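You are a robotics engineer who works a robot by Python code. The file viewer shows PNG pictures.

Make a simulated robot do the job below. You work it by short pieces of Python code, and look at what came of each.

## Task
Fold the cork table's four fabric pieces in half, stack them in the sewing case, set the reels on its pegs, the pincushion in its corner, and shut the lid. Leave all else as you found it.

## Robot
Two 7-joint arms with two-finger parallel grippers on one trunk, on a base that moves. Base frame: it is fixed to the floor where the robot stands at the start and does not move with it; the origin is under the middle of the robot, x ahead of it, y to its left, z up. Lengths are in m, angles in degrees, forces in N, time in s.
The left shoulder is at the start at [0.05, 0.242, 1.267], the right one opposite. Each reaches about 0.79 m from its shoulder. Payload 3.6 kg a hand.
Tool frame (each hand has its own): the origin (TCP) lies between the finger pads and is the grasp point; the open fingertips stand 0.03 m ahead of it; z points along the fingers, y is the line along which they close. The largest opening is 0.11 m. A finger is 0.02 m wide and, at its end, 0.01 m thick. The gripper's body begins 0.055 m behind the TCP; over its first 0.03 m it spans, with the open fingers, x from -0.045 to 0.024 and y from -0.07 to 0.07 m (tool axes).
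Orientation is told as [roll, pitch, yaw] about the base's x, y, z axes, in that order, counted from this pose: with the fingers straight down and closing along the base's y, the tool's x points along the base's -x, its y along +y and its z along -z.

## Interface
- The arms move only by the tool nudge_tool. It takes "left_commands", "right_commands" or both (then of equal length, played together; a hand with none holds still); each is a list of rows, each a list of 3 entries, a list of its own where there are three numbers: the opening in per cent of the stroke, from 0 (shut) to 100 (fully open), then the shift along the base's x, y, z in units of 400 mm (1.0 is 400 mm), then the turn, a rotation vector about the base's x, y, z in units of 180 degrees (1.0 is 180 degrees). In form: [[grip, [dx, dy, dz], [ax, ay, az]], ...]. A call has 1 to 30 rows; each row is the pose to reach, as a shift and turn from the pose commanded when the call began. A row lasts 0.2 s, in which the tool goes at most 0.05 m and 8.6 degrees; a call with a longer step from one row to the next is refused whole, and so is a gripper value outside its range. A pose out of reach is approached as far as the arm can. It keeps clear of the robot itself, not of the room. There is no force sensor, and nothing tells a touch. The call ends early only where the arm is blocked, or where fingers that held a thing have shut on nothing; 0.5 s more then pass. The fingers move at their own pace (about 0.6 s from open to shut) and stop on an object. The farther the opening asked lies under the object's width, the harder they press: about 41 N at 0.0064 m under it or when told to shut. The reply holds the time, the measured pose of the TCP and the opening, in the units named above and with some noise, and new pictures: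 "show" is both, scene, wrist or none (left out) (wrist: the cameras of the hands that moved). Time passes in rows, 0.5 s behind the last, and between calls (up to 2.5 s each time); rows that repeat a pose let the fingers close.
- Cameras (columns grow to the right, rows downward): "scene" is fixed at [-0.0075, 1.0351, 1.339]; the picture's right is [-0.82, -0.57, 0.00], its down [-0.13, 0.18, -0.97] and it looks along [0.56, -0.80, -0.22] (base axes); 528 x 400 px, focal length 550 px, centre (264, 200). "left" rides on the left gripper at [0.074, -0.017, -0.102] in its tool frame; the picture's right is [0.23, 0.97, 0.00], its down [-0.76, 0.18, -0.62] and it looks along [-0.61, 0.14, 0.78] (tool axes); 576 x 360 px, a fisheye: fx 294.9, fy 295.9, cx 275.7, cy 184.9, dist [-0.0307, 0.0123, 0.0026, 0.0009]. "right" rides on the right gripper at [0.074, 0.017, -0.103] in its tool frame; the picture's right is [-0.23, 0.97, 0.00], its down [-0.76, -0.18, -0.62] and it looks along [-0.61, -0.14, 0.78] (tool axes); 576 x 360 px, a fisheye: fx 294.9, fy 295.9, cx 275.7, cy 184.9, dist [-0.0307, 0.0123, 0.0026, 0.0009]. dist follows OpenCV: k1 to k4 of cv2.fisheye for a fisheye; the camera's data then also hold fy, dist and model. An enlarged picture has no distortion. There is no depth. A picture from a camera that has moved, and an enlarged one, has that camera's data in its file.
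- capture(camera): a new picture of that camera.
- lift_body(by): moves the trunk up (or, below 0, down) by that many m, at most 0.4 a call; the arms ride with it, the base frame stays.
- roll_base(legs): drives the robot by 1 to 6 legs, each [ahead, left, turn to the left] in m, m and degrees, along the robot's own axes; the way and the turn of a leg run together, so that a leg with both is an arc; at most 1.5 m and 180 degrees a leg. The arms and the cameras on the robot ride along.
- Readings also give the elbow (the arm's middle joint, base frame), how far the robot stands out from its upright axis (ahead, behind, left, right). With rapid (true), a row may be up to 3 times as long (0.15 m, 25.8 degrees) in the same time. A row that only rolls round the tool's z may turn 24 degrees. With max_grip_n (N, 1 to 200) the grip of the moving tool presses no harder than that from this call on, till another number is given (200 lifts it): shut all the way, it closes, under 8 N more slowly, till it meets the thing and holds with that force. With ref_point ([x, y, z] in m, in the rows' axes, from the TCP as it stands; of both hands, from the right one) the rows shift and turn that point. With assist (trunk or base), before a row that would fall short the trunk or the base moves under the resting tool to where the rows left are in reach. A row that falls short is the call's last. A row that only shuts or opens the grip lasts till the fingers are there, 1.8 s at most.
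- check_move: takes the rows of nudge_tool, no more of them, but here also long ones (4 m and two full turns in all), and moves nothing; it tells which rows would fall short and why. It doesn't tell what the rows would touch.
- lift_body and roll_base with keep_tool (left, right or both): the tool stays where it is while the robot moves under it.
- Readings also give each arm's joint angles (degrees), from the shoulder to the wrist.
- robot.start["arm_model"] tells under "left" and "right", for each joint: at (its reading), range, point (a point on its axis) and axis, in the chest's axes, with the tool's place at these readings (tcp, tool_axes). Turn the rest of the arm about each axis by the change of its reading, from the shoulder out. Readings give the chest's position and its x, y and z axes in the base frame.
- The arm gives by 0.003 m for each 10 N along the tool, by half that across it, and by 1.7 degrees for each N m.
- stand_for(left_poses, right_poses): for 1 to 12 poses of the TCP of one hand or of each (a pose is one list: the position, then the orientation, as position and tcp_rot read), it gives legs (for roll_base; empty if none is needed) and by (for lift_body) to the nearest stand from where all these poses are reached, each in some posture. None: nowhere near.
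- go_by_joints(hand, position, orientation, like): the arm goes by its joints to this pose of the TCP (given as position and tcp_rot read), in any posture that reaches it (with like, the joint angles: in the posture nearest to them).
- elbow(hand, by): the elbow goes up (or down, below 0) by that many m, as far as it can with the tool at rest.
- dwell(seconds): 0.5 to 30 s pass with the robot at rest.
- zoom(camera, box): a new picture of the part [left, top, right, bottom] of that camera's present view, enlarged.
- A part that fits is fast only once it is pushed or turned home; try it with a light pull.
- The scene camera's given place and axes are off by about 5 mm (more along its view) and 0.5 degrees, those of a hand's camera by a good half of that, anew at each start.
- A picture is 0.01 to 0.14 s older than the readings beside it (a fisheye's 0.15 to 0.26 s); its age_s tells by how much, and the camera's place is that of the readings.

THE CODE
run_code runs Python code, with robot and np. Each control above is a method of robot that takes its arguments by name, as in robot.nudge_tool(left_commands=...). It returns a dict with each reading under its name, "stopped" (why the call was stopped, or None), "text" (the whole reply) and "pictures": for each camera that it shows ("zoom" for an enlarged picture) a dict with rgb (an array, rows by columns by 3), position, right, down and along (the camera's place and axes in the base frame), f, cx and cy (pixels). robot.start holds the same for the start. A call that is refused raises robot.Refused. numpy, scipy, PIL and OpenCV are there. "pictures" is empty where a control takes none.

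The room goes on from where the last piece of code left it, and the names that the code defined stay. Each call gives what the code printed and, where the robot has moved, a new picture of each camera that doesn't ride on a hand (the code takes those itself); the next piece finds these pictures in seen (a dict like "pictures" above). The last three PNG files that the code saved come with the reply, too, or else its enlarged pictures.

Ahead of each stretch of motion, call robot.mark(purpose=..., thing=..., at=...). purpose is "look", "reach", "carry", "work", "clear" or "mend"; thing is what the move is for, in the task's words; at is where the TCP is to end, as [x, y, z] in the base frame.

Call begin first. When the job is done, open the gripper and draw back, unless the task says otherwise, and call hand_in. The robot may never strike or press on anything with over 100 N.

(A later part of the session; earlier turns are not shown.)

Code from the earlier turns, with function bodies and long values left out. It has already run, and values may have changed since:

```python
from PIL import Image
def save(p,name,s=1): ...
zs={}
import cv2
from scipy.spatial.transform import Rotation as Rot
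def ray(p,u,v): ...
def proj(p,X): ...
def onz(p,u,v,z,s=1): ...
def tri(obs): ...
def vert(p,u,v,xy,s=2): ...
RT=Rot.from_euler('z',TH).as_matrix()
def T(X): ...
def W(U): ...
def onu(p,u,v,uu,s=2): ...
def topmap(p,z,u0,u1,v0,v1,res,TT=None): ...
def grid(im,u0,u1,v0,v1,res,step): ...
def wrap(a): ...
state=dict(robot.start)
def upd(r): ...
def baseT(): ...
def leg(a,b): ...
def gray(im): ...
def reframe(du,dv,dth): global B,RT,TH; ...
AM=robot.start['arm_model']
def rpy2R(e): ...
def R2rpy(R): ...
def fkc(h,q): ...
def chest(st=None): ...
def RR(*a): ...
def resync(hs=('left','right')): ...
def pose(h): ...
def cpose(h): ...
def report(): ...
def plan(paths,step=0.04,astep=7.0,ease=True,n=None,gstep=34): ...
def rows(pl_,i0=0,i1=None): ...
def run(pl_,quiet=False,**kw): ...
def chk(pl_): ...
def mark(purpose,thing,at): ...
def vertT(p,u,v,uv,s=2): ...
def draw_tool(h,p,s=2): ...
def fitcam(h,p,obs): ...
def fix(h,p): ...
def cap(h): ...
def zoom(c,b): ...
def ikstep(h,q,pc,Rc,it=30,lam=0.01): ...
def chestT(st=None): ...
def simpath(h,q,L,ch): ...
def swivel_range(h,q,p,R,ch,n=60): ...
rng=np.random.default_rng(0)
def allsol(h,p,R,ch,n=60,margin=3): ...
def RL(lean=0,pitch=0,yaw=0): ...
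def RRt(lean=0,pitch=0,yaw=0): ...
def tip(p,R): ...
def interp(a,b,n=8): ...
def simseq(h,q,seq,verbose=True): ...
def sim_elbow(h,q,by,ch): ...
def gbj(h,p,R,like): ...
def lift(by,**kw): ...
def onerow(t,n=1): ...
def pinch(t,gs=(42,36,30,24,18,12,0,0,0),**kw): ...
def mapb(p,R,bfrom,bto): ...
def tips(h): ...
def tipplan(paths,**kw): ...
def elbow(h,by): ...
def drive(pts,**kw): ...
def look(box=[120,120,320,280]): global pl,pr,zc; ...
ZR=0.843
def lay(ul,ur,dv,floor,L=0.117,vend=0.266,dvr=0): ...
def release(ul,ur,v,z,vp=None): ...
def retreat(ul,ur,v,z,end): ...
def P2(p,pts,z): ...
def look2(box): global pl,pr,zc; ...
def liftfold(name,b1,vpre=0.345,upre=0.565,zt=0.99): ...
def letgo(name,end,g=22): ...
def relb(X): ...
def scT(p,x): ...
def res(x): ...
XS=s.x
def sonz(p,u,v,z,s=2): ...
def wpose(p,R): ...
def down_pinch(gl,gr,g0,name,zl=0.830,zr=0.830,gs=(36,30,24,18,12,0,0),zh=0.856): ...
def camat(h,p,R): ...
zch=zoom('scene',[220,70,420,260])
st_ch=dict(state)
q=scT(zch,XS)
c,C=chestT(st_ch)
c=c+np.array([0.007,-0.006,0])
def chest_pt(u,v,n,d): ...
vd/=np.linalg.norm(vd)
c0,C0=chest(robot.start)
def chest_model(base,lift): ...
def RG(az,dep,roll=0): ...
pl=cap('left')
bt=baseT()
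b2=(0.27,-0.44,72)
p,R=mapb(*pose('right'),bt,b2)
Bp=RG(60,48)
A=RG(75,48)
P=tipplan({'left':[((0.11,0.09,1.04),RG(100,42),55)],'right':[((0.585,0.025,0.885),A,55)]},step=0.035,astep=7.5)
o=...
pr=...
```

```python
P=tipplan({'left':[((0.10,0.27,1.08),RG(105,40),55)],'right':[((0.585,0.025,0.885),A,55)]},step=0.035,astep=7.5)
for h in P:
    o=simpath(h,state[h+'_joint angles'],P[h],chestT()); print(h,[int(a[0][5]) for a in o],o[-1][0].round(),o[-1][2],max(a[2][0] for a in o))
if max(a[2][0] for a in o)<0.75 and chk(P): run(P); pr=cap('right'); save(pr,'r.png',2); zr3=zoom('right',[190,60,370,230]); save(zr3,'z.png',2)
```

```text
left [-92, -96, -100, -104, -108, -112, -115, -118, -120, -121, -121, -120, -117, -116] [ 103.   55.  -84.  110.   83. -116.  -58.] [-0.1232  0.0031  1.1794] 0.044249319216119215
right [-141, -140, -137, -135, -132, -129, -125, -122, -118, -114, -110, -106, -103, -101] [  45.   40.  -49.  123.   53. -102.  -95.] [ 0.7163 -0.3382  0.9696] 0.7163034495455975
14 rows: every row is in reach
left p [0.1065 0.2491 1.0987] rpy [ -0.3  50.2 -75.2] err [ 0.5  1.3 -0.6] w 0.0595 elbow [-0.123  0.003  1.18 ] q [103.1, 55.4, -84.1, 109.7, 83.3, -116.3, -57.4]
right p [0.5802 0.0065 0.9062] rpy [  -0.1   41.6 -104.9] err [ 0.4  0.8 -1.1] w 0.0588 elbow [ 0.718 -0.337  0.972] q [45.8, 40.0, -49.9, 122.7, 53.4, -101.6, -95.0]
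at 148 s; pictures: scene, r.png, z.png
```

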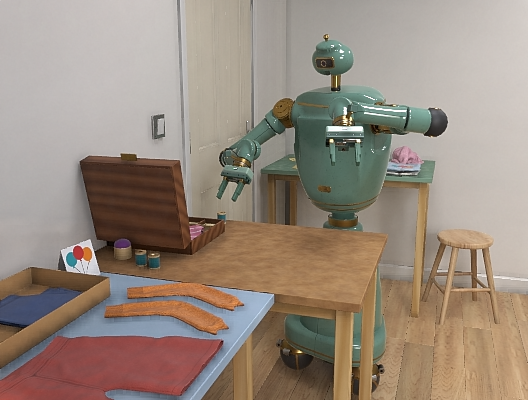

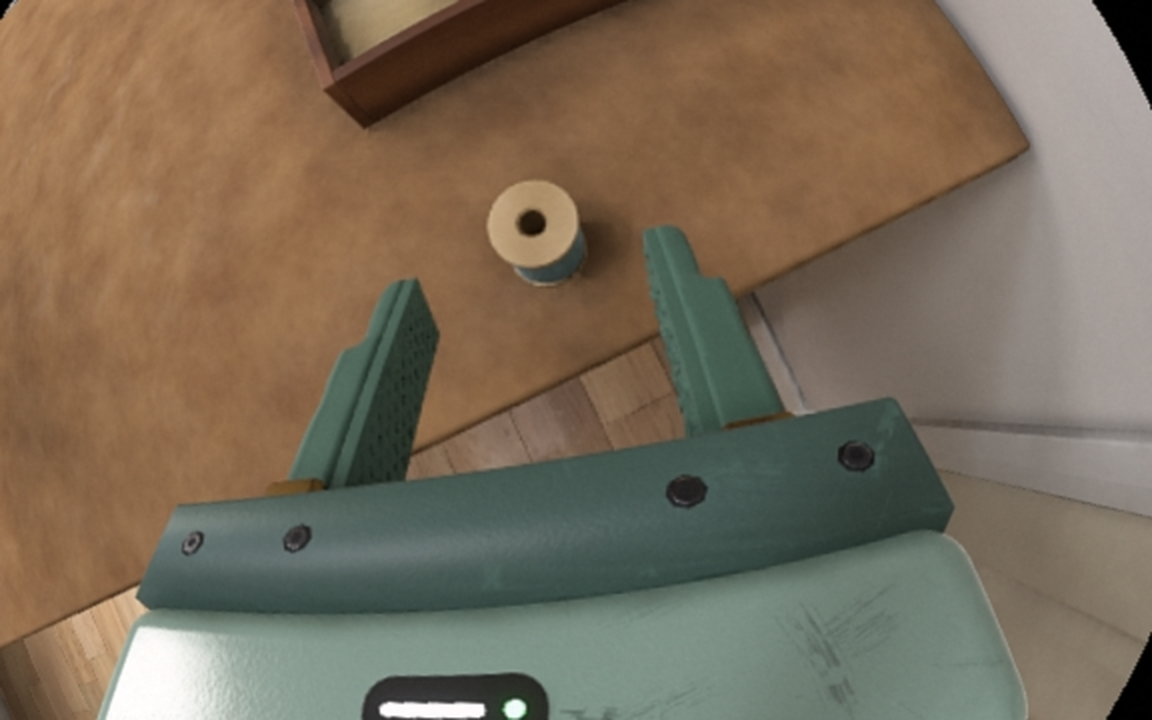

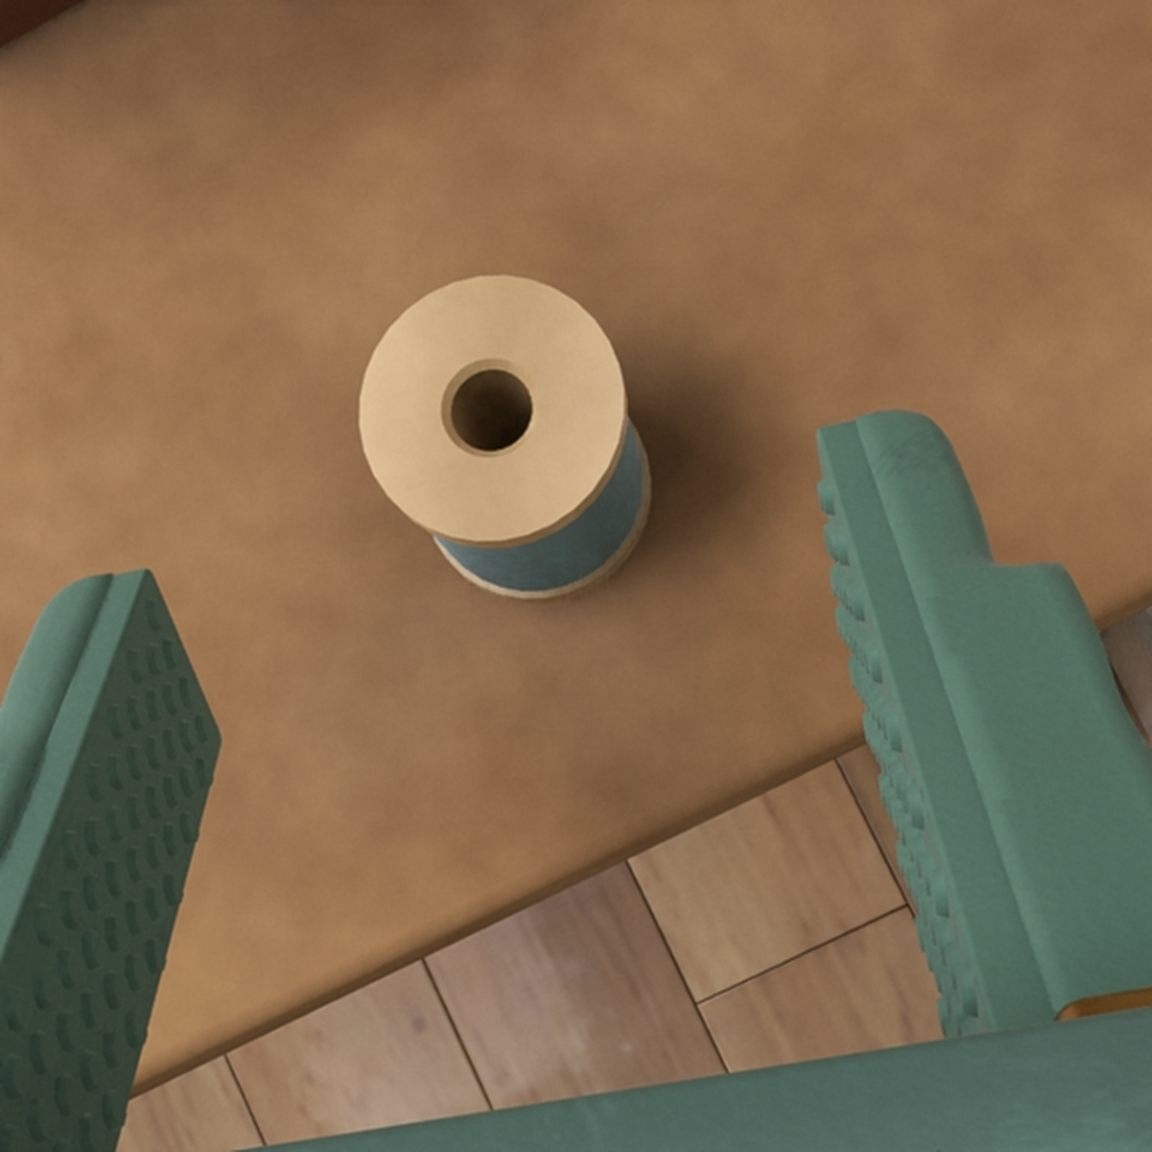

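```python
def circ(p,pts,z):
    X=P2(p,pts,z); Aa=np.c_[2*X,np.ones(len(X))]; s=np.linalg.lstsq(Aa,(X**2).sum(1),rcond=None)[0]; return s[:2],2*np.sqrt(s[2]+s[0]**2+s[1]**2)
top=[(360,410),(495,275),(626,405),(492,541),(399,315),(588,313),(398,502)]
print(circ(zr3,top,0.84),circ(zr3,[(651,490),(535,600),(460,572),(620,565)],0.801),'case',P2(pr,[(365,128)],0.8),P2(pr,[(323,90)],0.843),'corner',P2(pr,[(1029,147)],0.8))
c3=circ(zr3,top,0.84)[0]
def gtip(c,az,z,beyond=0.010): return np.array([c[0]+beyond*np.cos(np.radians(az)),c[1]+beyond*np.sin(np.radians(az)),z])
g=gtip(c3,75,0.827); print(g)
P=tipplan({'right':[(g-0.03*A[:,2]+[0,0,0.008],A,50),(g,A,50)]},step=0.02)
if chk(P):
    mark('reach','reel',tip(g,A)); run(P)
    run({'right':[(tip(g,A),A,0)]*2},max_grip_n=15)
zr3=zoom('right',[190,60,370,230]); save(zr3,'z.png',2)
```

```text
(array([0.5895, 0.0574]), np.float64(0.03154216525139746)) (array([0.589 , 0.0577]), np.float64(0.03188903810283613)) case [[0.5355 0.1563]] [[0.5356 0.1555]] corner [[0.8327 0.0116]]
[0.5921 0.0671 0.827 ]
6 rows: every row is in reach
left p [0.1059 0.2485 1.0992] rpy [ -0.3  50.1 -75.1] err [-0.   0.7 -0.1] w 0.0595 elbow [-0.123  0.004  1.181] q [103.2, 55.4, -84.1, 109.9, 83.5, -116.4, -57.2]
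right p [0.5874 0.0486 0.8485] rpy [  -0.3   42.  -105.1] err [ 0.6  0.9 -0.8] w 0.0549 elbow [ 0.701 -0.323  0.959] q [45.7, 35.5, -53.8, 107.8, 42.7, -86.1, -102.9]
left p [0.1059 0.2483 1.0992] rpy [ -0.2  50.1 -75.1] err [-0.1  0.5 -0.1] w 0.0595 elbow [-0.123  0.004  1.181] q [103.1, 55.4, -84.2, 109.8, 83.5, -116.4, -57.2]
right p [0.5875 0.0479 0.8494] rpy [  -0.4   41.9 -105.2] err [0.6 0.2 0.1] w 0.0313 elbow [ 0.701 -0.323  0.959] q [45.7, 35.6, -53.8, 107.9, 43.1, -86.4, -102.8]
at 152 s; pictures: scene, z.png
```

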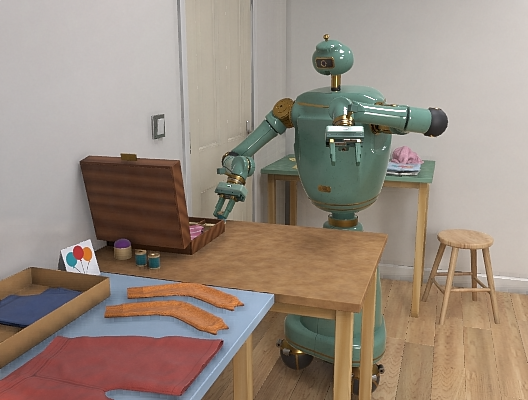

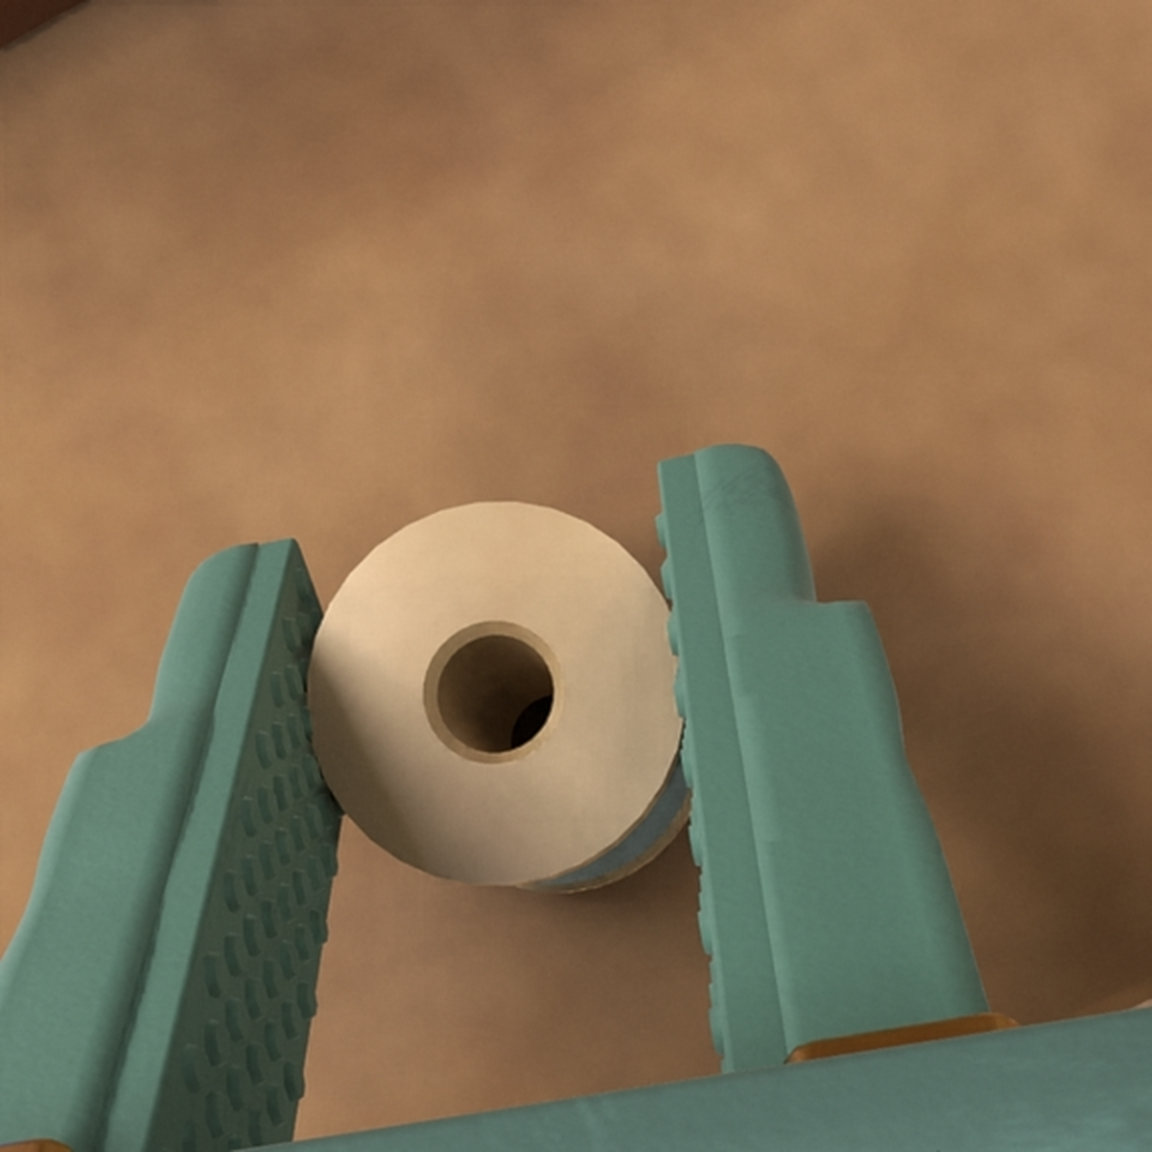

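```python
ct,dt=circ(zr3,[(307,690),(495,501),(682,690),(495,885),(362,555),(630,556),(365,828)],0.839); cb,db=circ(zr3,[(692,812),(640,868),(570,893),(672,842)],0.801)
print(ct,dt,cb,db,P2(zr3,[(494,692)],0.839))
p,R=pose('right'); held=R.T@(np.array([*ct,0.80])-p); print('reel foot in tool',held)
def foot(X,R): return np.array(X,float)-R@held
PEG=np.array([[0.660,0.187],[0.724,0.187],[0.788,0.187]]); off=np.array([0.5355-0.543,0.156-0.150])
Bp=RG(58,48); pg=PEG[2]+off
way=np.array([np.cos(np.radians(58)),np.sin(np.radians(58))])
P=plan({'right':[(foot((*(ct+[0.005,0.003]),0.84),A),A,0),(foot((0.66,0.10,0.872),RG(68,48)),RG(68,48),0),(foot((*(pg-0.032*way),0.868),Bp),Bp,0)]},step=0.03)
o=simpath('right',state['right_joint angles'],P['right'],chestT()); print(max(a[2][0] for a in o))
if chk(P):
    mark('carry','reel',P['right'][-1][0]); run(P); pr=cap('right'); save(pr,'r.png',2); zr3=zoom('right',[190,40,370,220]); save(zr3,'z.png',2)
```

```text
[0.5896 0.0573] 0.03169708509626179 [0.5892 0.0573] 0.03230940853553127 [[0.5897 0.0571]]
reel foot in tool [-0.0258 -0.0002  0.0432]
0.7121951904986381
10 rows: every row is in reach
left p [0.106  0.2485 1.0992] rpy [ -0.3  50.1 -75.1] err [ 0.1  0.7 -0.1] w 0.0595 elbow [-0.123  0.004  1.181] q [103.2, 55.4, -84.1, 109.9, 83.6, -116.5, -57.2]
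right p [0.7587 0.1585 0.9174] rpy [   0.    41.8 -122.1] err [0.1 0.9 0. ] w 0.0313 elbow [ 0.694 -0.237  1.026] q [66.7, 27.8, -47.0, 67.5, 49.4, -79.2, -116.9]
at 155 s; pictures: scene, r.png, z.png
```

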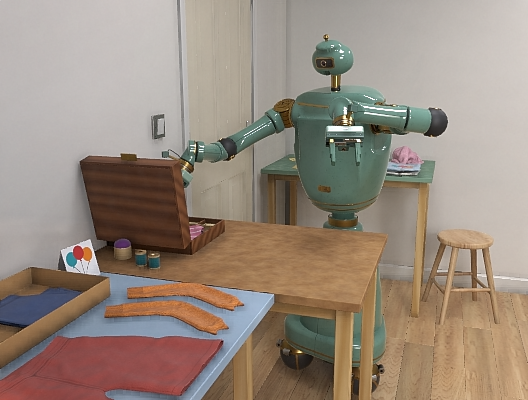

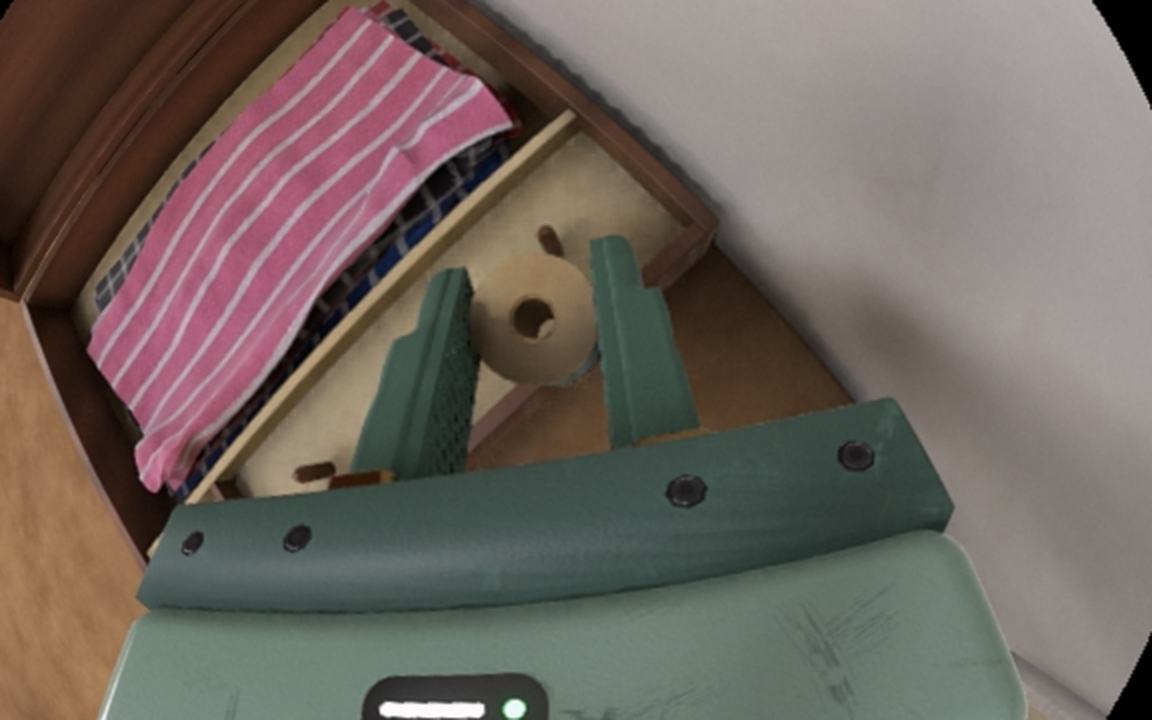

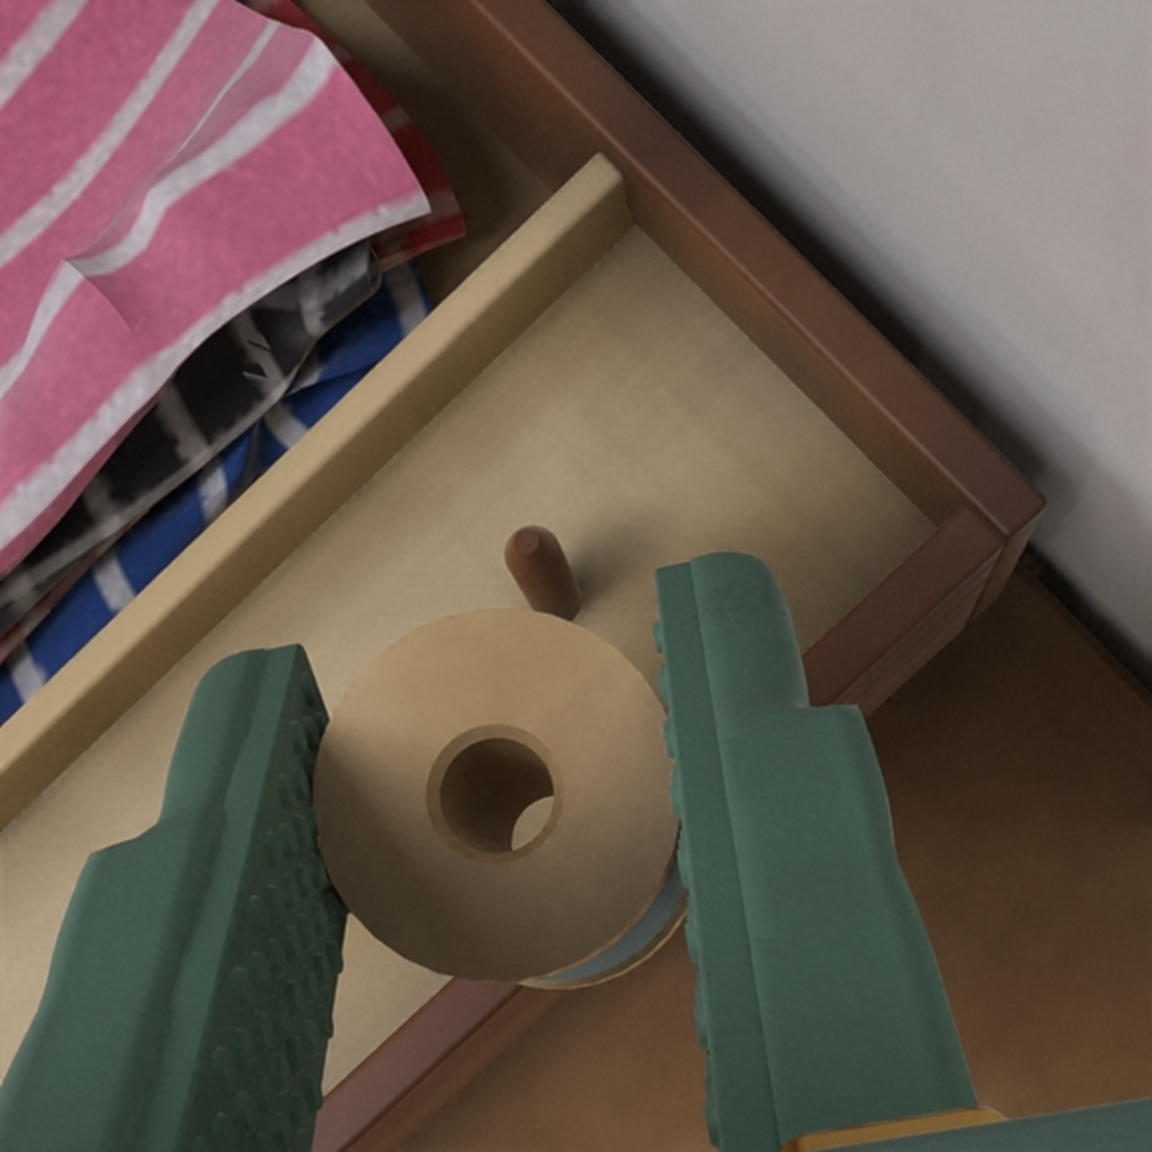

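```python
p,R=pose('right'); f=p+R@held; print('foot now',f)
print('reel top',circ(zr3,[(314,790),(497,608),(680,795),(497,981),(367,664),(630,662),(368,925)],f[2]+0.039),'hole',P2(zr3,[(495,793)],f[2]+0.039))
for z in (0.850,0.853,0.856): print(z,P2(zr3,[(527,541)],z))
for z in (0.822,0.826,0.830): print(z,P2(zr3,[(557,602)],z),P2(zr3,[(635,222),(938,527)],z))
print('rim',P2(zr3,[(1045,502),(965,505)],ZR),P2(pr,[(22,300)],ZR), 'peg1',P2(pr,[(297,476)],0.853))
```

```text
foot now [0.7636 0.1666 0.868 ]
reel top (array([0.7634, 0.167 ]), np.float64(0.031736748314912376)) hole [[0.7634 0.1669]]
0.85 [[0.784  0.1997]]
0.853 [[0.7838 0.1987]]
0.856 [[0.7835 0.1978]]
0.822 [[0.7833 0.1996]] [[0.8265 0.2314]
 [0.8269 0.1714]]
0.826 [[0.7831 0.1985]] [[0.8255 0.2297]
 [0.8258 0.1708]]
0.83 [[0.7828 0.1973]] [[0.8245 0.228 ]
 [0.8248 0.1702]]
rim [[0.8324 0.1616]
 [0.8256 0.1679]] [[0.532 0.425]] peg1 [[0.6542 0.1985]]
at 155 s; pictures: none, as the robot has not moved
```

```python
held=R.T@(np.array([0.7634,0.1669,f[2]])-p)
def foot(X,R): return np.array(X,float)-R@held
pg=np.array([0.7835,0.1986]); e0=pose('right')[0]-cpose('right')[0]; print(e0)
cor=np.array([0,-0.0005])
P=plan({'right':[(foot((*(pg+cor-0.004*way),0.866),Bp),Bp,0),(foot((*(pg+cor),0.859),Bp),Bp,0),(foot((*(pg+cor),0.845),Bp),Bp,0)]},step=0.009)
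mark('carry','reel',foot((*pg,0.827),Bp))
if chk(P): run(P)
p,R=pose('right'); print('foot',p+R@held)
zr3=zoom('right',[220,110,320,210]); save(zr3,'z.png',1)
```

```text
[0.0001 0.0009 0.    ]
8 rows: every row is in reach
left p [0.106  0.2486 1.0991] rpy [ -0.3  50.1 -75.1] err [ 0.   0.8 -0.2] w 0.0595 elbow [-0.123  0.004  1.181] q [103.2, 55.4, -84.1, 109.9, 83.6, -116.5, -57.2]
right p [0.7794 0.1902 0.8935] rpy [   0.1   41.9 -122.1] err [ 0.7  0.6 -0.9] w 0.0313 elbow [ 0.669 -0.205  1.042] q [71.6, 21.2, -48.9, 47.6, 46.5, -65.9, -127.2]
foot [0.7842 0.1986 0.8441]
at 157 s; pictures: scene, z.png
```

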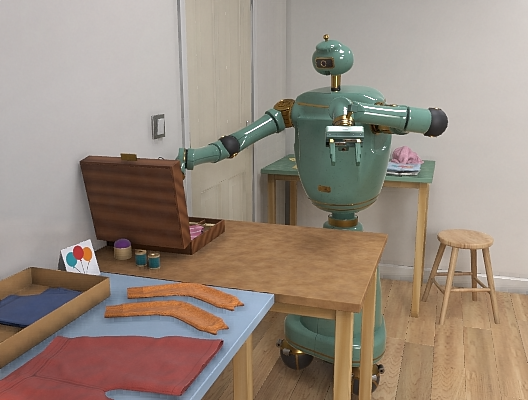

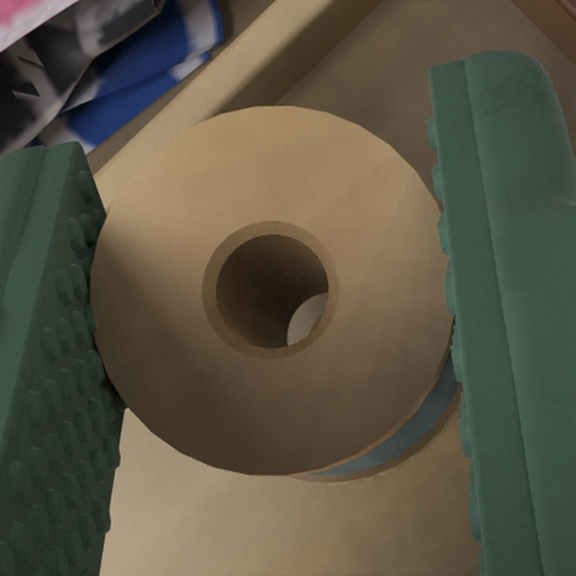

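```python
zh=zoom('right',[252,146,288,178]); im=cv2.resize(zh['rgb'],None,fx=2,fy=2,interpolation=cv2.INTER_CUBIC)
im=np.clip(im.astype(float)*1.6,0,255).astype('u1')
def ring(im,p,c,z,r,col,s=2):
    pts=np.array([(proj(p,W([c[0]+r*np.cos(a),c[1]+r*np.sin(a),z]))+.5)*s-.5 for a in np.linspace(0,2*np.pi,40)])
    cv2.polylines(im,[pts.round().astype('i4')],False,col,1)
p,R=pose('right'); f=p+R@held
ring(im,zh,f,f[2]+0.039,0.0047,(0,255,0)); ring(im,zh,f,f[2],0.0047,(0,255,255))
ring(im,zh,pg,0.853,0.0015,(255,0,0)); ring(im,zh,pg,0.848,0.003,(255,0,0)); ring(im,zh,pg,0.826,0.003,(255,0,255))
Image.fromarray(im).save('z.png'); pr=cap('right'); save(pr,'r.png',2)
print('rim',P2(pr,[(0,0)],ZR))
```

```text
rim [[0.6316 0.76  ]]
at 157 s; pictures: z.png, r.png
```

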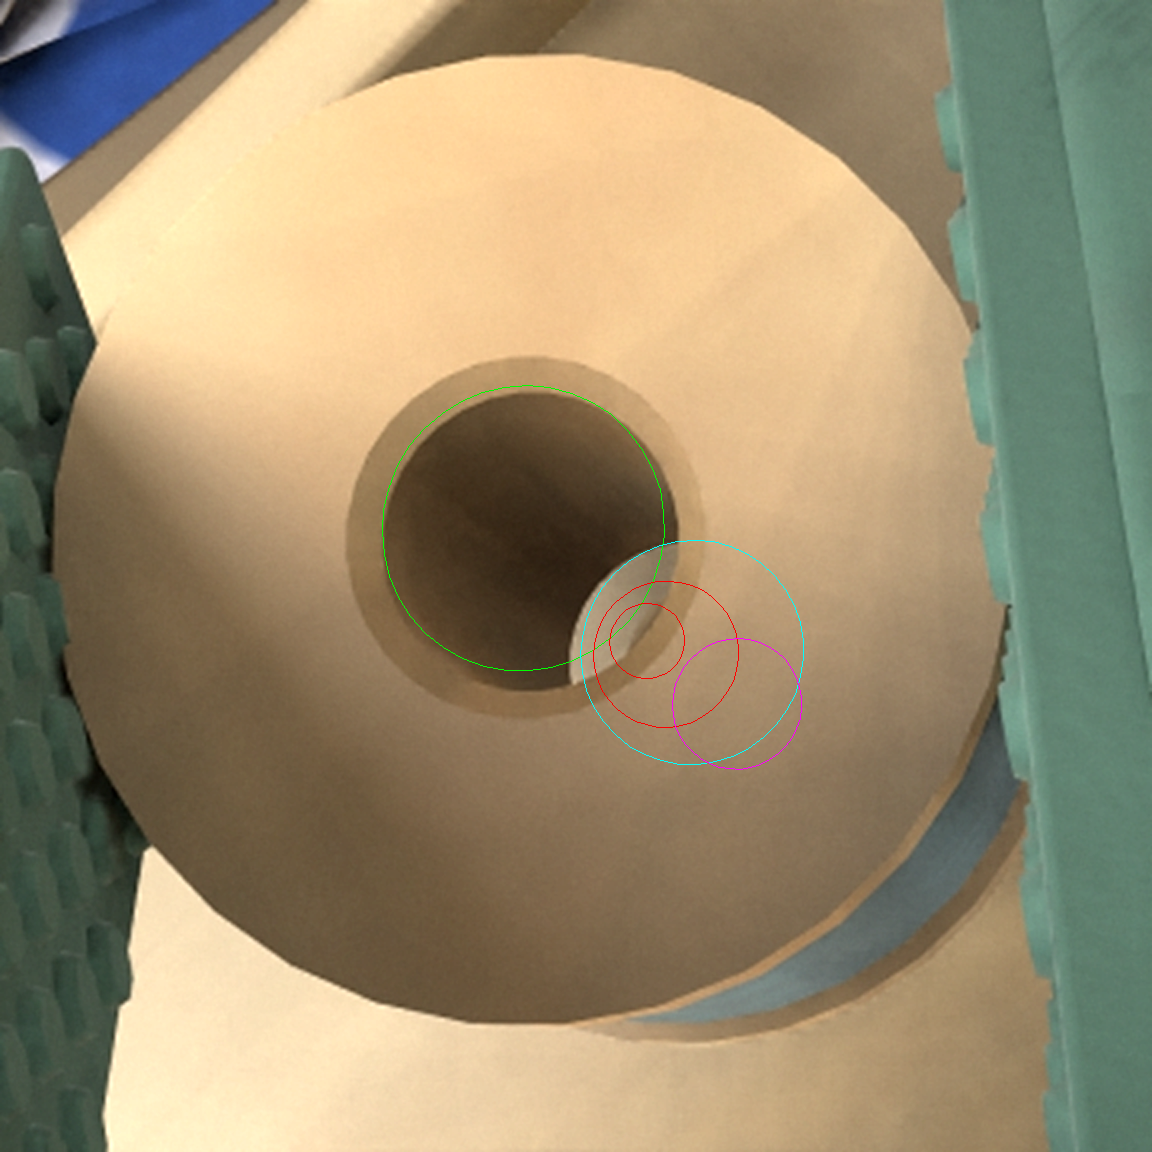

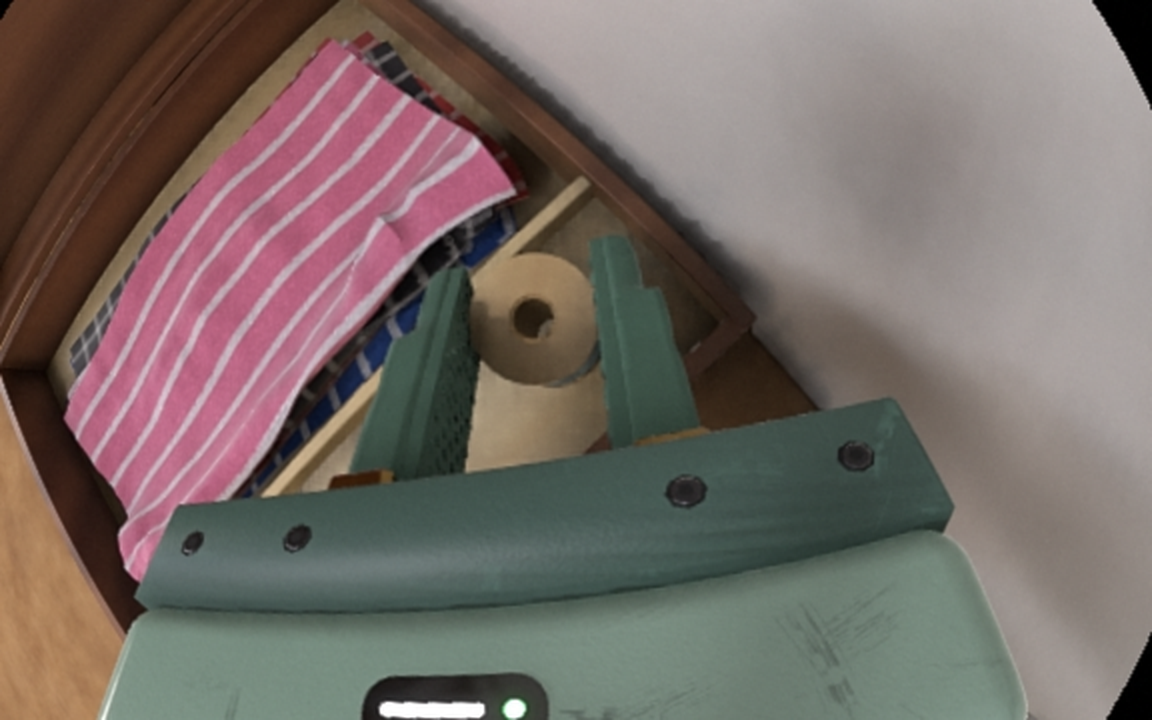

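```python
qprev=camat('right',(0.7587,0.1585,0.9174),rpy2R([0,41.8,-122.1]))
for a,b in [((719,218),(754,316)),((570,110),(584,175)),((22,300),(2,371)),((515,126),(516,194))]:
    X,e=tri([(qprev,*a,2),(pr,*b,2)]); print(T(X),e)
for z in (0.84,0.845,0.85): print(z,P2(qprev,[(545,232)],z))
```

```text
[0.8316 0.1621 0.8487] [0.0, 0.0]
[0.825  0.232  0.8416] [0.0007, 0.0007]
[0.5622 0.3866 0.864 ] [0.0046, 0.0046]
[0.8054 0.2434 0.8399] [0.0002, 0.0002]
0.84 [[0.7845 0.2025]]
0.845 [[0.7841 0.2009]]
0.85 [[0.7837 0.1993]]
at 157 s; pictures: none, as the robot has not moved
```

```python
dirn=(T(zh['position'])[:2]-f[:2]); dirn/=np.linalg.norm(dirn); print(dirn)
pg2=pg+cor+0.0006*dirn
run({'right':[(foot((*pg2,z),Bp),Bp,0) for z in (0.840,0.835)]})
zh=zoom('right',[252,146,288,178]); im=np.clip(cv2.resize(zh['rgb'],None,fx=2,fy=2,interpolation=cv2.INTER_CUBIC).astype(float)*1.6,0,255).astype('u1')
p,R=pose('right'); f=p+R@held; print(f)
ring(im,zh,f,f[2]+0.039,0.0047,(0,255,0)); ring(im,zh,pg,0.853,0.0015,(255,0,0)); Image.fromarray(im).save('z.png')
```

```text
[ 0.1956 -0.9807]
left p [0.1059 0.2486 1.0991] rpy [ -0.3  50.1 -75.1] err [-0.1  0.8 -0.2] w 0.0595 elbow [-0.123  0.004  1.181] q [103.2, 55.4, -84.1, 109.9, 83.6, -116.5, -57.2]
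right p [0.7791 0.19   0.884 ] rpy [   0.1   41.9 -122.1] err [ 0.3  1.1 -0.4] w 0.0313 elbow [ 0.667 -0.204  1.039] q [71.2, 20.8, -49.3, 46.3, 45.8, -64.1, -127.7]
[0.7839 0.1985 0.8346]
at 158 s; pictures: scene, z.png
```

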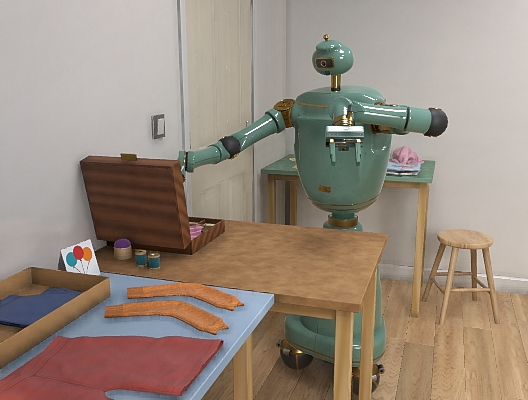

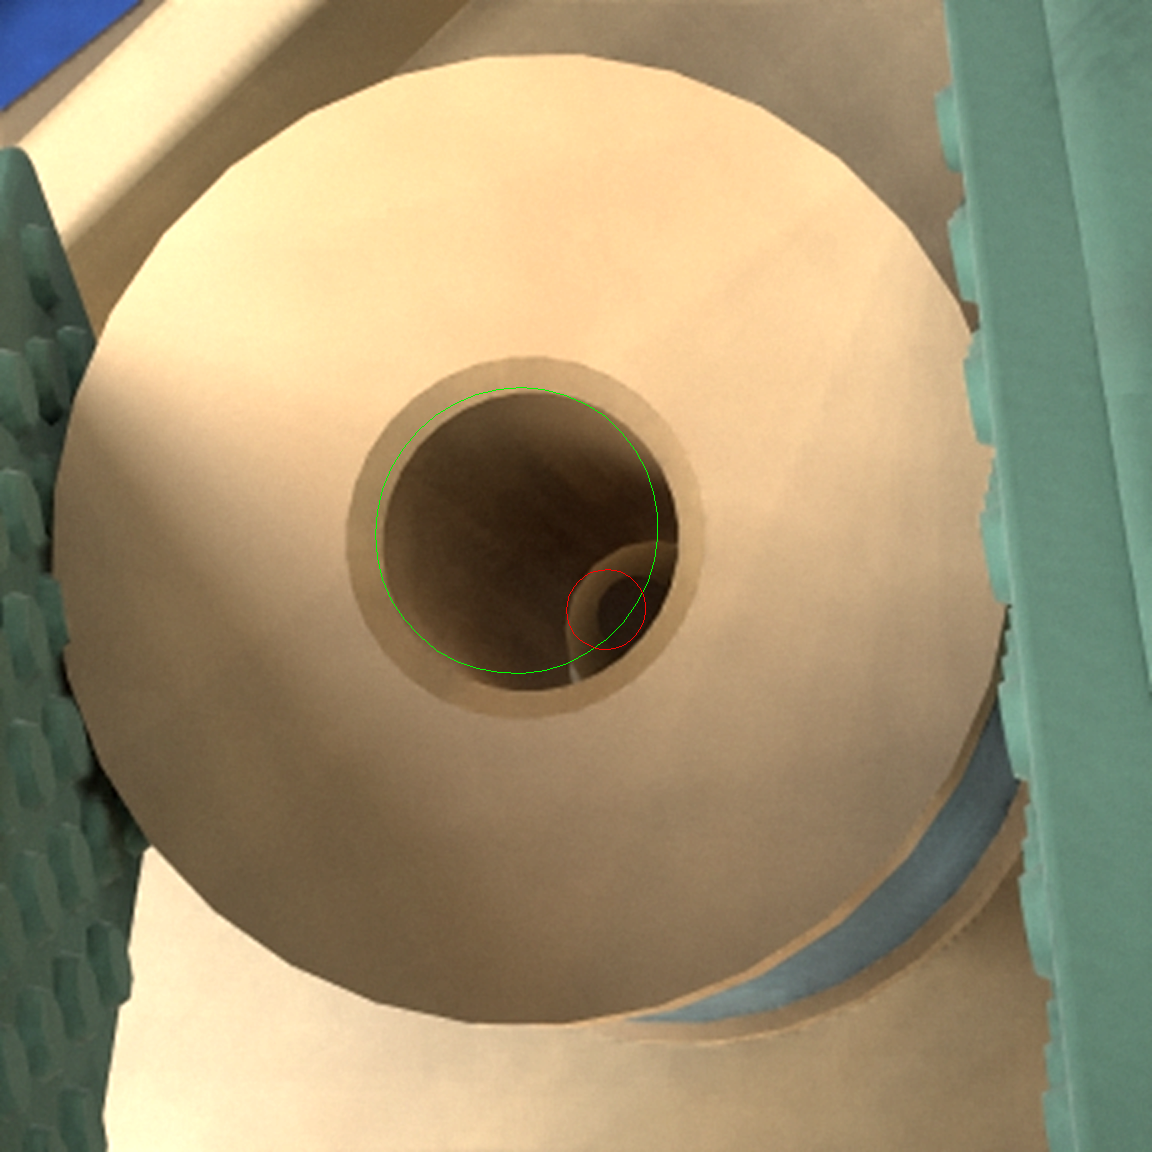

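```python
def seat(h,xy,R,z0,zmin,step=0.003):
    z=z0
    while True:
        run({h:[(foot((*xy,z),R),R,0)]},quiet=True); e=(pose(h)[0]-cpose(h)[0])*1000; print(round(z,4),e.round(1))
        if e[2]>0.7 or z-step<zmin-1e-6: return z,e
        z-=step
run({'right':[(foot((*pg2,0.829),Bp),Bp,0)]},quiet=True) if False else None
z,e=seat('right',pg2,Bp,0.826,0.820)
zh=zoom('right',[220,110,320,210]); save(zh,'z.png')
```

```text
0.826 [ 0.2  1.5 -1.2]
0.823 [0.3 1.2 1.7]
at 159 s; pictures: scene, z.png
```

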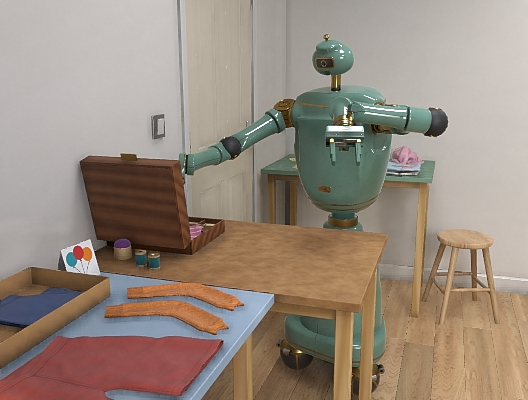

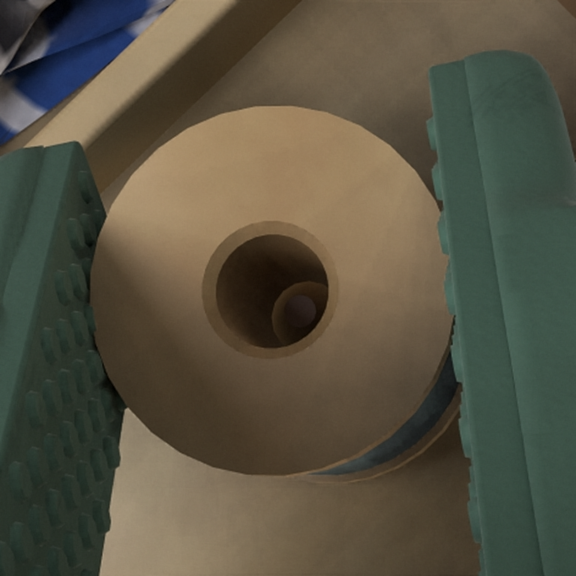

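```python
p,R=cpose('right')
mark('clear','reel',tip((0.65,0.13,1.06),RG(70,48)))
run({'right':[(p+[0,0,0.0015],R,42)]*2},quiet=True,max_grip_n=200)
P=plan({'right':[(p+[-0.006,-0.009,0.04],R,42)]},step=0.03,ease=False); run(P,quiet=True)
zh=zoom('right',[190,60,370,230]); save(zh,'z.png')
P=tipplan({'right':[((0.66,0.15,1.07),RG(72,48),42)]},step=0.04)
o=simpath('right',state['right_joint angles'],P['right'],chestT()); print(max(a[2][0] for a in o),o[-1])
```

```text
0.7035010031912092 (array([  77.3857,   27.7862,  -42.1376,   91.0258,   75.3094, -113.0986, -107.0692]), np.float64(8.954698807315056e-07), array([ 0.7028, -0.2172,  1.0774]))
at 160 s; pictures: scene, z.png
```

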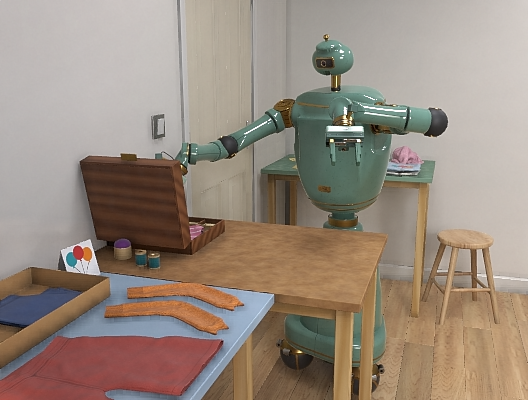

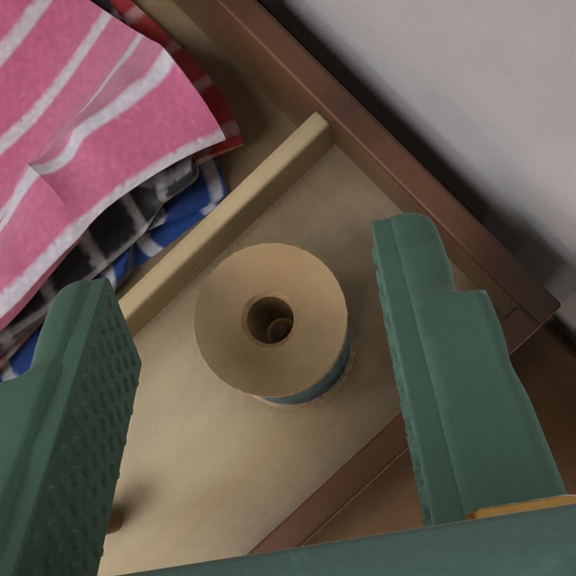

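```python
if chk(P): run(P)
def lid_dist(X,alpha=102.):
    a=np.radians(alpha); e1=np.array([-np.cos(a),np.sin(a)]); e2=np.array([np.sin(a),np.cos(a)])
    X=np.atleast_2d(X); d=X[:,1:]-[0.407,0.843]; L=np.c_[X[:,0]-0.543,d@e1,d@e2]
    hi=np.array([0.296,0.26,0.05]); q=np.maximum(-L,L-hi); return np.linalg.norm(np.maximum(q,0),axis=1)+np.minimum(q.max(1),0)
def boxpts(x,y,z,n=5): return np.array(np.meshgrid(np.linspace(*x,n),np.linspace(*y,n),np.linspace(*z,n+2))).reshape(3,-1).T
def handpts(w,h='left'):
    s=-1 if h=='left' else 1; parts={}
    parts['fing']=np.vstack([boxpts((-.01,.01),(sg*w/2,sg*(w/2+.01)),(0.005,.03)) for sg in(-1,1)]+[boxpts((-.011,.011),(sg*w/2,sg*(w/2+.015)),(-.055,.005)) for sg in(-1,1)])
    parts['rail']=boxpts((-.023,.024),(-.057,.057),(-.11,-.055)); parts['block']=boxpts((-.045,-.02),(-.025,.025),(-.105,-.066))
    parts['cam']=boxpts((.066,.104),(s*.017-.017,s*.017+.017),(-.132,-.094))
    a=np.linspace(0,2*np.pi,16); parts['wrist']=np.vstack([np.c_[r*np.cos(a),r*np.sin(a),np.full(16,z)] for z,r in[(-.12,.037),(-.15,.04),(-.19,.05),(-.22,.045)]])
    return parts
def clear(p,R,w,h='left'):
    return {k:(round(float(lid_dist(p+v@R.T).min()),4),round(float((p+v@R.T)[:,2].min()-0.8),4)) for k,v in handpts(w,h).items()}
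bs=(-0.275,0.39,-52)
R1=np.array([0.5935,0.5427]); R2=np.array([0.6416,0.532]); PIN=np.array([0.727,0.492])
p,R=mapb(*pose('left'),baseT(),bs); print(p,R2rpy(R))
seq=[('now',p,R,bs,-0.1),('low',p-[0,0,0.2],R,bs,-0.3)]
for n,c,az,dep,z,b,w in [('reel1',R1,-8,38,0.827,.01,.05),('pass',(0.46,0.45),-10,38,0.9,.01,.032),('peg2',PEG[1],-22,38,0.852,.01,.045),('pass',(0.46,0.45),-10,40,0.9,.01,.032),('reel2',R2,-15,42,0.827,.01,.05),('pass',(0.46,0.45),-10,40,0.9,.01,.032),('peg1',PEG[0],-20,42,0.852,.01,.045),('pass',(0.46,0.45),-10,30,0.9,.01,.032),('pin',PIN,-32,28,0.815,.008,.064),('pass',(0.46,0.5),-10,28,0.9,.01,.032),('cell',(0.58,0.187),-20,28,0.85,.008,.06)]:
    R=RG(az,dep); p=tip(gtip(c,az,z,b),R); seq.append((n,p,R,bs,-0.3))
    if n!='pass': print(n,clear(p,R,w))
simseq('left',state['left_joint angles'],seq)
```

```text
8 rows: every row is in reach
left p [0.1059 0.2485 1.0992] rpy [ -0.3  50.1 -75.1] err [-0.   0.7 -0.1] w 0.0595 elbow [-0.123  0.004  1.181] q [103.2, 55.4, -84.1, 109.9, 83.5, -116.5, -57.2]
right p [0.6542 0.1311 1.092 ] rpy [   0.2   42.1 -108.1] err [ 0.4  0.2 -0.3] w 0.0462 elbow [ 0.704 -0.218  1.079] q [77.8, 28.3, -43.0, 91.2, 75.4, -112.6, -106.6]
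[0.3641 0.1383 1.0992] [ -0.3  50.1 162.5]
reel1 {'fing': (0.0417, 0.0191), 'rail': (0.0218, 0.0612), 'block': (0.0703, 0.0506), 'cam': (0.0556, 0.1554), 'wrist': (0.0667, 0.0908)}
peg2 {'fing': (0.1688, 0.0441), 'rail': (0.1376, 0.0862), 'block': (0.1588, 0.0756), 'cam': (0.1896, 0.1804), 'wrist': (0.1364, 0.1158)}
reel2 {'fing': (0.0329, 0.0196), 'rail': (0.0156, 0.0668), 'block': (0.0606, 0.0578), 'cam': (0.0455, 0.159), 'wrist': (0.0435, 0.1005)}
peg1 {'fing': (0.1725, 0.0446), 'rail': (0.144, 0.0918), 'block': (0.1656, 0.0828), 'cam': (0.1964, 0.184), 'wrist': (0.1492, 0.1255)}
pin {'fing': (0.0001, 0.0062), 'rail': (0.0079, 0.0346), 'block': (0.0572, 0.0203), 'cam': (0.0351, 0.1315), 'wrist': (0.0548, 0.0535)}
cell {'fing': (0.1582, 0.0412), 'rail': (0.1423, 0.0696), 'block': (0.1699, 0.0553), 'cam': (0.185, 0.1665), 'wrist': (0.1692, 0.0885)}
left now err 0.000 [ 103.   55.  -84.  109.   83. -116.  -58.] elbow [0.277 0.463 1.181] max u 0.277
left low err 0.000 [ 116.   64.  -80.  129.   95. -130.  -44.] elbow [0.329 0.447 0.972] max u 0.329
left reel1 err 0.000 [ 109.  119.  -88.   97.   78.  -47. -133.] elbow [0.167 0.683 0.973] max u 0.315
left pass err 0.000 [ 105.  129.  -70.  132.   83.  -73. -105.] elbow [0.119 0.702 0.999] max u 0.158
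left peg2 err 0.000 [ 106.   56.  -66.   45.   73.  -58. -143.] elbow [0.331 0.403 0.947] max u 0.331
left pass err 0.000 [ 103.  128.  -68.  130.   86.  -74. -105.] elbow [0.122 0.7   1.004] max u 0.325
left reel2 err 0.000 [ 109.  108.  -85.   78.   97.  -50. -157.] elbow [0.215 0.651 0.969] max u 0.215
left pass err 0.000 [ 103.  128.  -68.  130.   86.  -74. -105.] elbow [0.122 0.7   1.005] max u 0.199
left peg1 err 0.000 [ 101.   65.  -61.   69.   72.  -75. -121.] elbow [0.328 0.451 0.938] max u 0.328
left pass err 0.000 [ 98. 133. -72. 136.  64. -59. -96.] elbow [0.098 0.704 1.022] max u 0.317
left pin err 0.203 [ 170.  101. -146.   50.  120.  -41. -172.] elbow [0.26  0.6   0.913] max u 0.260
left pass err 0.112 [ 152.  137.  -91.  133.   78.  -88. -124.] elbow [0.099 0.681 0.832] max u 0.242
left cell err 0.000 [ 149.   76. -133.  104.   51.  -65.  -80.] elbow [0.308 0.519 1.   ] max u 0.308
at 162 s; pictures: scene
```

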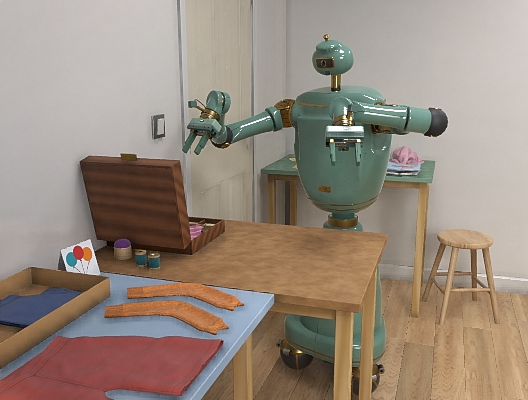

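```python
def allsol(h,p,R,ch,n=60,margin=3):
    c,C=ch; lim=np.array(AM[h]['range']); out=[]
    for _ in range(n):
        q0=rng.uniform(lim[:,0],lim[:,1]); q0[0]=rng.uniform(20,160); q0[1]=rng.uniform(0,120); q0[3]=rng.uniform(30,110)
        q,e=ikstep(h,q0,C.T@(np.array(p)-c),C.T@R,it=50)
        if e<1e-3 and (q>lim[:,0]+margin).all() and (q<lim[:,1]-margin).all(): out.append((q,c+C@fkc(h,q)[2][3]))
    return out
ch=chest_model(bs,-0.3)
for s in seq:
    if s[0] in('reel2','peg2','pin','cell'):
        o=allsol('left',s[1],s[2],ch,150)
        for sg in(-1,1):
            oo=sorted([a for a in o if a[0][5]*sg>0],key=lambda a:a[1][2])
            for qq,e in oo[::max(1,len(oo)//5)]: print(s[0],qq.round(),e.round(3))
```

```text
peg2 [  91.   34.   13.   45.   26.  -75. -165.] [0.311 0.323 0.888]
peg2 [  93.   47.  -24.   45.   52.  -70. -151.] [0.325 0.375 0.907]
peg2 [  98.   53.  -44.   45.   63.  -64. -146.] [0.329 0.392 0.925]
peg2 [107.  16.  68.  45. -24. -66. 165.] [0.287 0.248 0.939]
peg2 [117.  15.  90.  45. -47. -56. 154.] [0.283 0.241 0.978]
peg2 [127.  16. 111.  45. -70. -45. 146.] [0.284 0.251 1.014]
peg2 [ 95.  26.  34.  45. 146.  75. -38.] [0.301 0.289 0.897]
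peg2 [ 104.   55.  -60.   44. -142.   60.    4.] [0.331 0.4   0.941]
peg2 [110.  15.  75.  45. 115.  63. -53.] [0.286 0.244 0.95 ]
peg2 [ 117.   57.  -90.   45. -124.   52.   11.] [0.331 0.407 0.972]
peg2 [ 126.   56. -110.   44. -111.   46.   15.] [0.33  0.406 0.992]
peg2 [134.  20. 130.  45.  69.  35. -54.] [0.289 0.271 1.04 ]
reel2 [  33.   56.   58.   78.   69. -101. -163.] [0.256 0.544 0.81 ]
reel2 [  82.   39.   71.   78.   28. -114.  165.] [0.31  0.386 0.849]
reel2 [ 152.  110. -107.   78.   88.  -68. -156.] [0.221 0.639 0.904]
reel2 [ 110.  108.  -86.   78.   97.  -51. -157.] [0.215 0.651 0.968]
reel2 [135.  35.  99.  78. -40. -77. 112.] [0.316 0.354 1.044]
reel2 [ 63.  45.  64.  78. 152. 114. -74.] [0.291 0.445 0.811]
reel2 [  -5.   67.   64.   78. -142.   79.  -22.] [0.229 0.619 0.867]
reel2 [ -44.   71.   80.   78. -122.   61.   -9.] [0.218 0.647 0.928]
reel2 [ 129.   34.   96.   78.  100.   83. -111.] [0.319 0.346 1.022]
reel2 [ 31. 122. -58.  78. -11.  15. -42.] [0.236 0.579 1.106]
reel2 [   4.  132.  -61.   78.   63.   28. -101.] [0.263 0.5   1.133]
pin [ 62.  59.  50.  41.  69. -79. 149.] [0.3   0.499 0.861]
pin [ 34.  75.  21.  41. 111. -56. 149.] [0.282 0.563 0.895]
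pin [107.  50.  96.  41.  -1. -86. 120.] [0.33  0.429 0.938]
pin [ 95.  90. -84.  41. 160. -39. 130.] [0.282 0.576 0.954]
pin [118.  52. 107.  41. -20. -81. 112.] [0.33  0.434 0.965]
pin [-23. 113. -34.  41. -99. -49.  95.] [0.308 0.513 1.016]
pin [  64.   58.   52.   41. -160.   80.  -78.] [0.302 0.494 0.862]
pin [ 104.   50.   92.   41.  134.   87. -108.] [0.329 0.43  0.928]
pin [ 87.  90. -76.  41. -41.  40. -70.] [0.282 0.576 0.954]
pin [ 137.   90. -126.   41.  -39.   39.  -70.] [0.282 0.576 0.955]
pin [ -5. 101. -14.  41.   9.  38. -91.] [0.292 0.557 0.993]
cell [  62.   14.   28.  104.   25.  -97. -155.] [0.214 0.3   0.741]
cell [  55.   64.  -15.  104.   48.  -85. -105.] [0.297 0.499 0.852]
cell [ 65.  72. -32. 104.  50. -79. -98.] [0.304 0.515 0.893]
cell [111. -19.  88. 104. -14. -68. 130.] [0.146 0.122 0.947]
cell [-32. 104.  49. 104.  51. -65. -80.] [0.308 0.52  0.998]
cell [ -7. 138.  -6. 104.  38. -41. -40.] [0.273 0.426 1.142]
cell [ 60.  18.  24. 104. 148.  98. -29.] [0.223 0.323 0.74 ]
cell [ 63.  12.  29. 104. 145.  97. -36.] [0.211 0.292 0.743]
cell [ 54.  33.  13. 104. 158.  97. -11.] [0.253 0.394 0.753]
cell [ 71.   0.  41. 104. 138.  93. -50.] [0.186 0.228 0.766]
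cell [ 83. -10.  55. 104. 132.  86. -64.] [0.163 0.171 0.815]
cell [109. -19.  86. 104. 129.  70. -86.] [0.146 0.122 0.938]
cell [ -10.  116.   16.  104. -161.   55.   84.] [0.3   0.497 1.064]
at 162 s; pictures: none, as the robot has not moved
```

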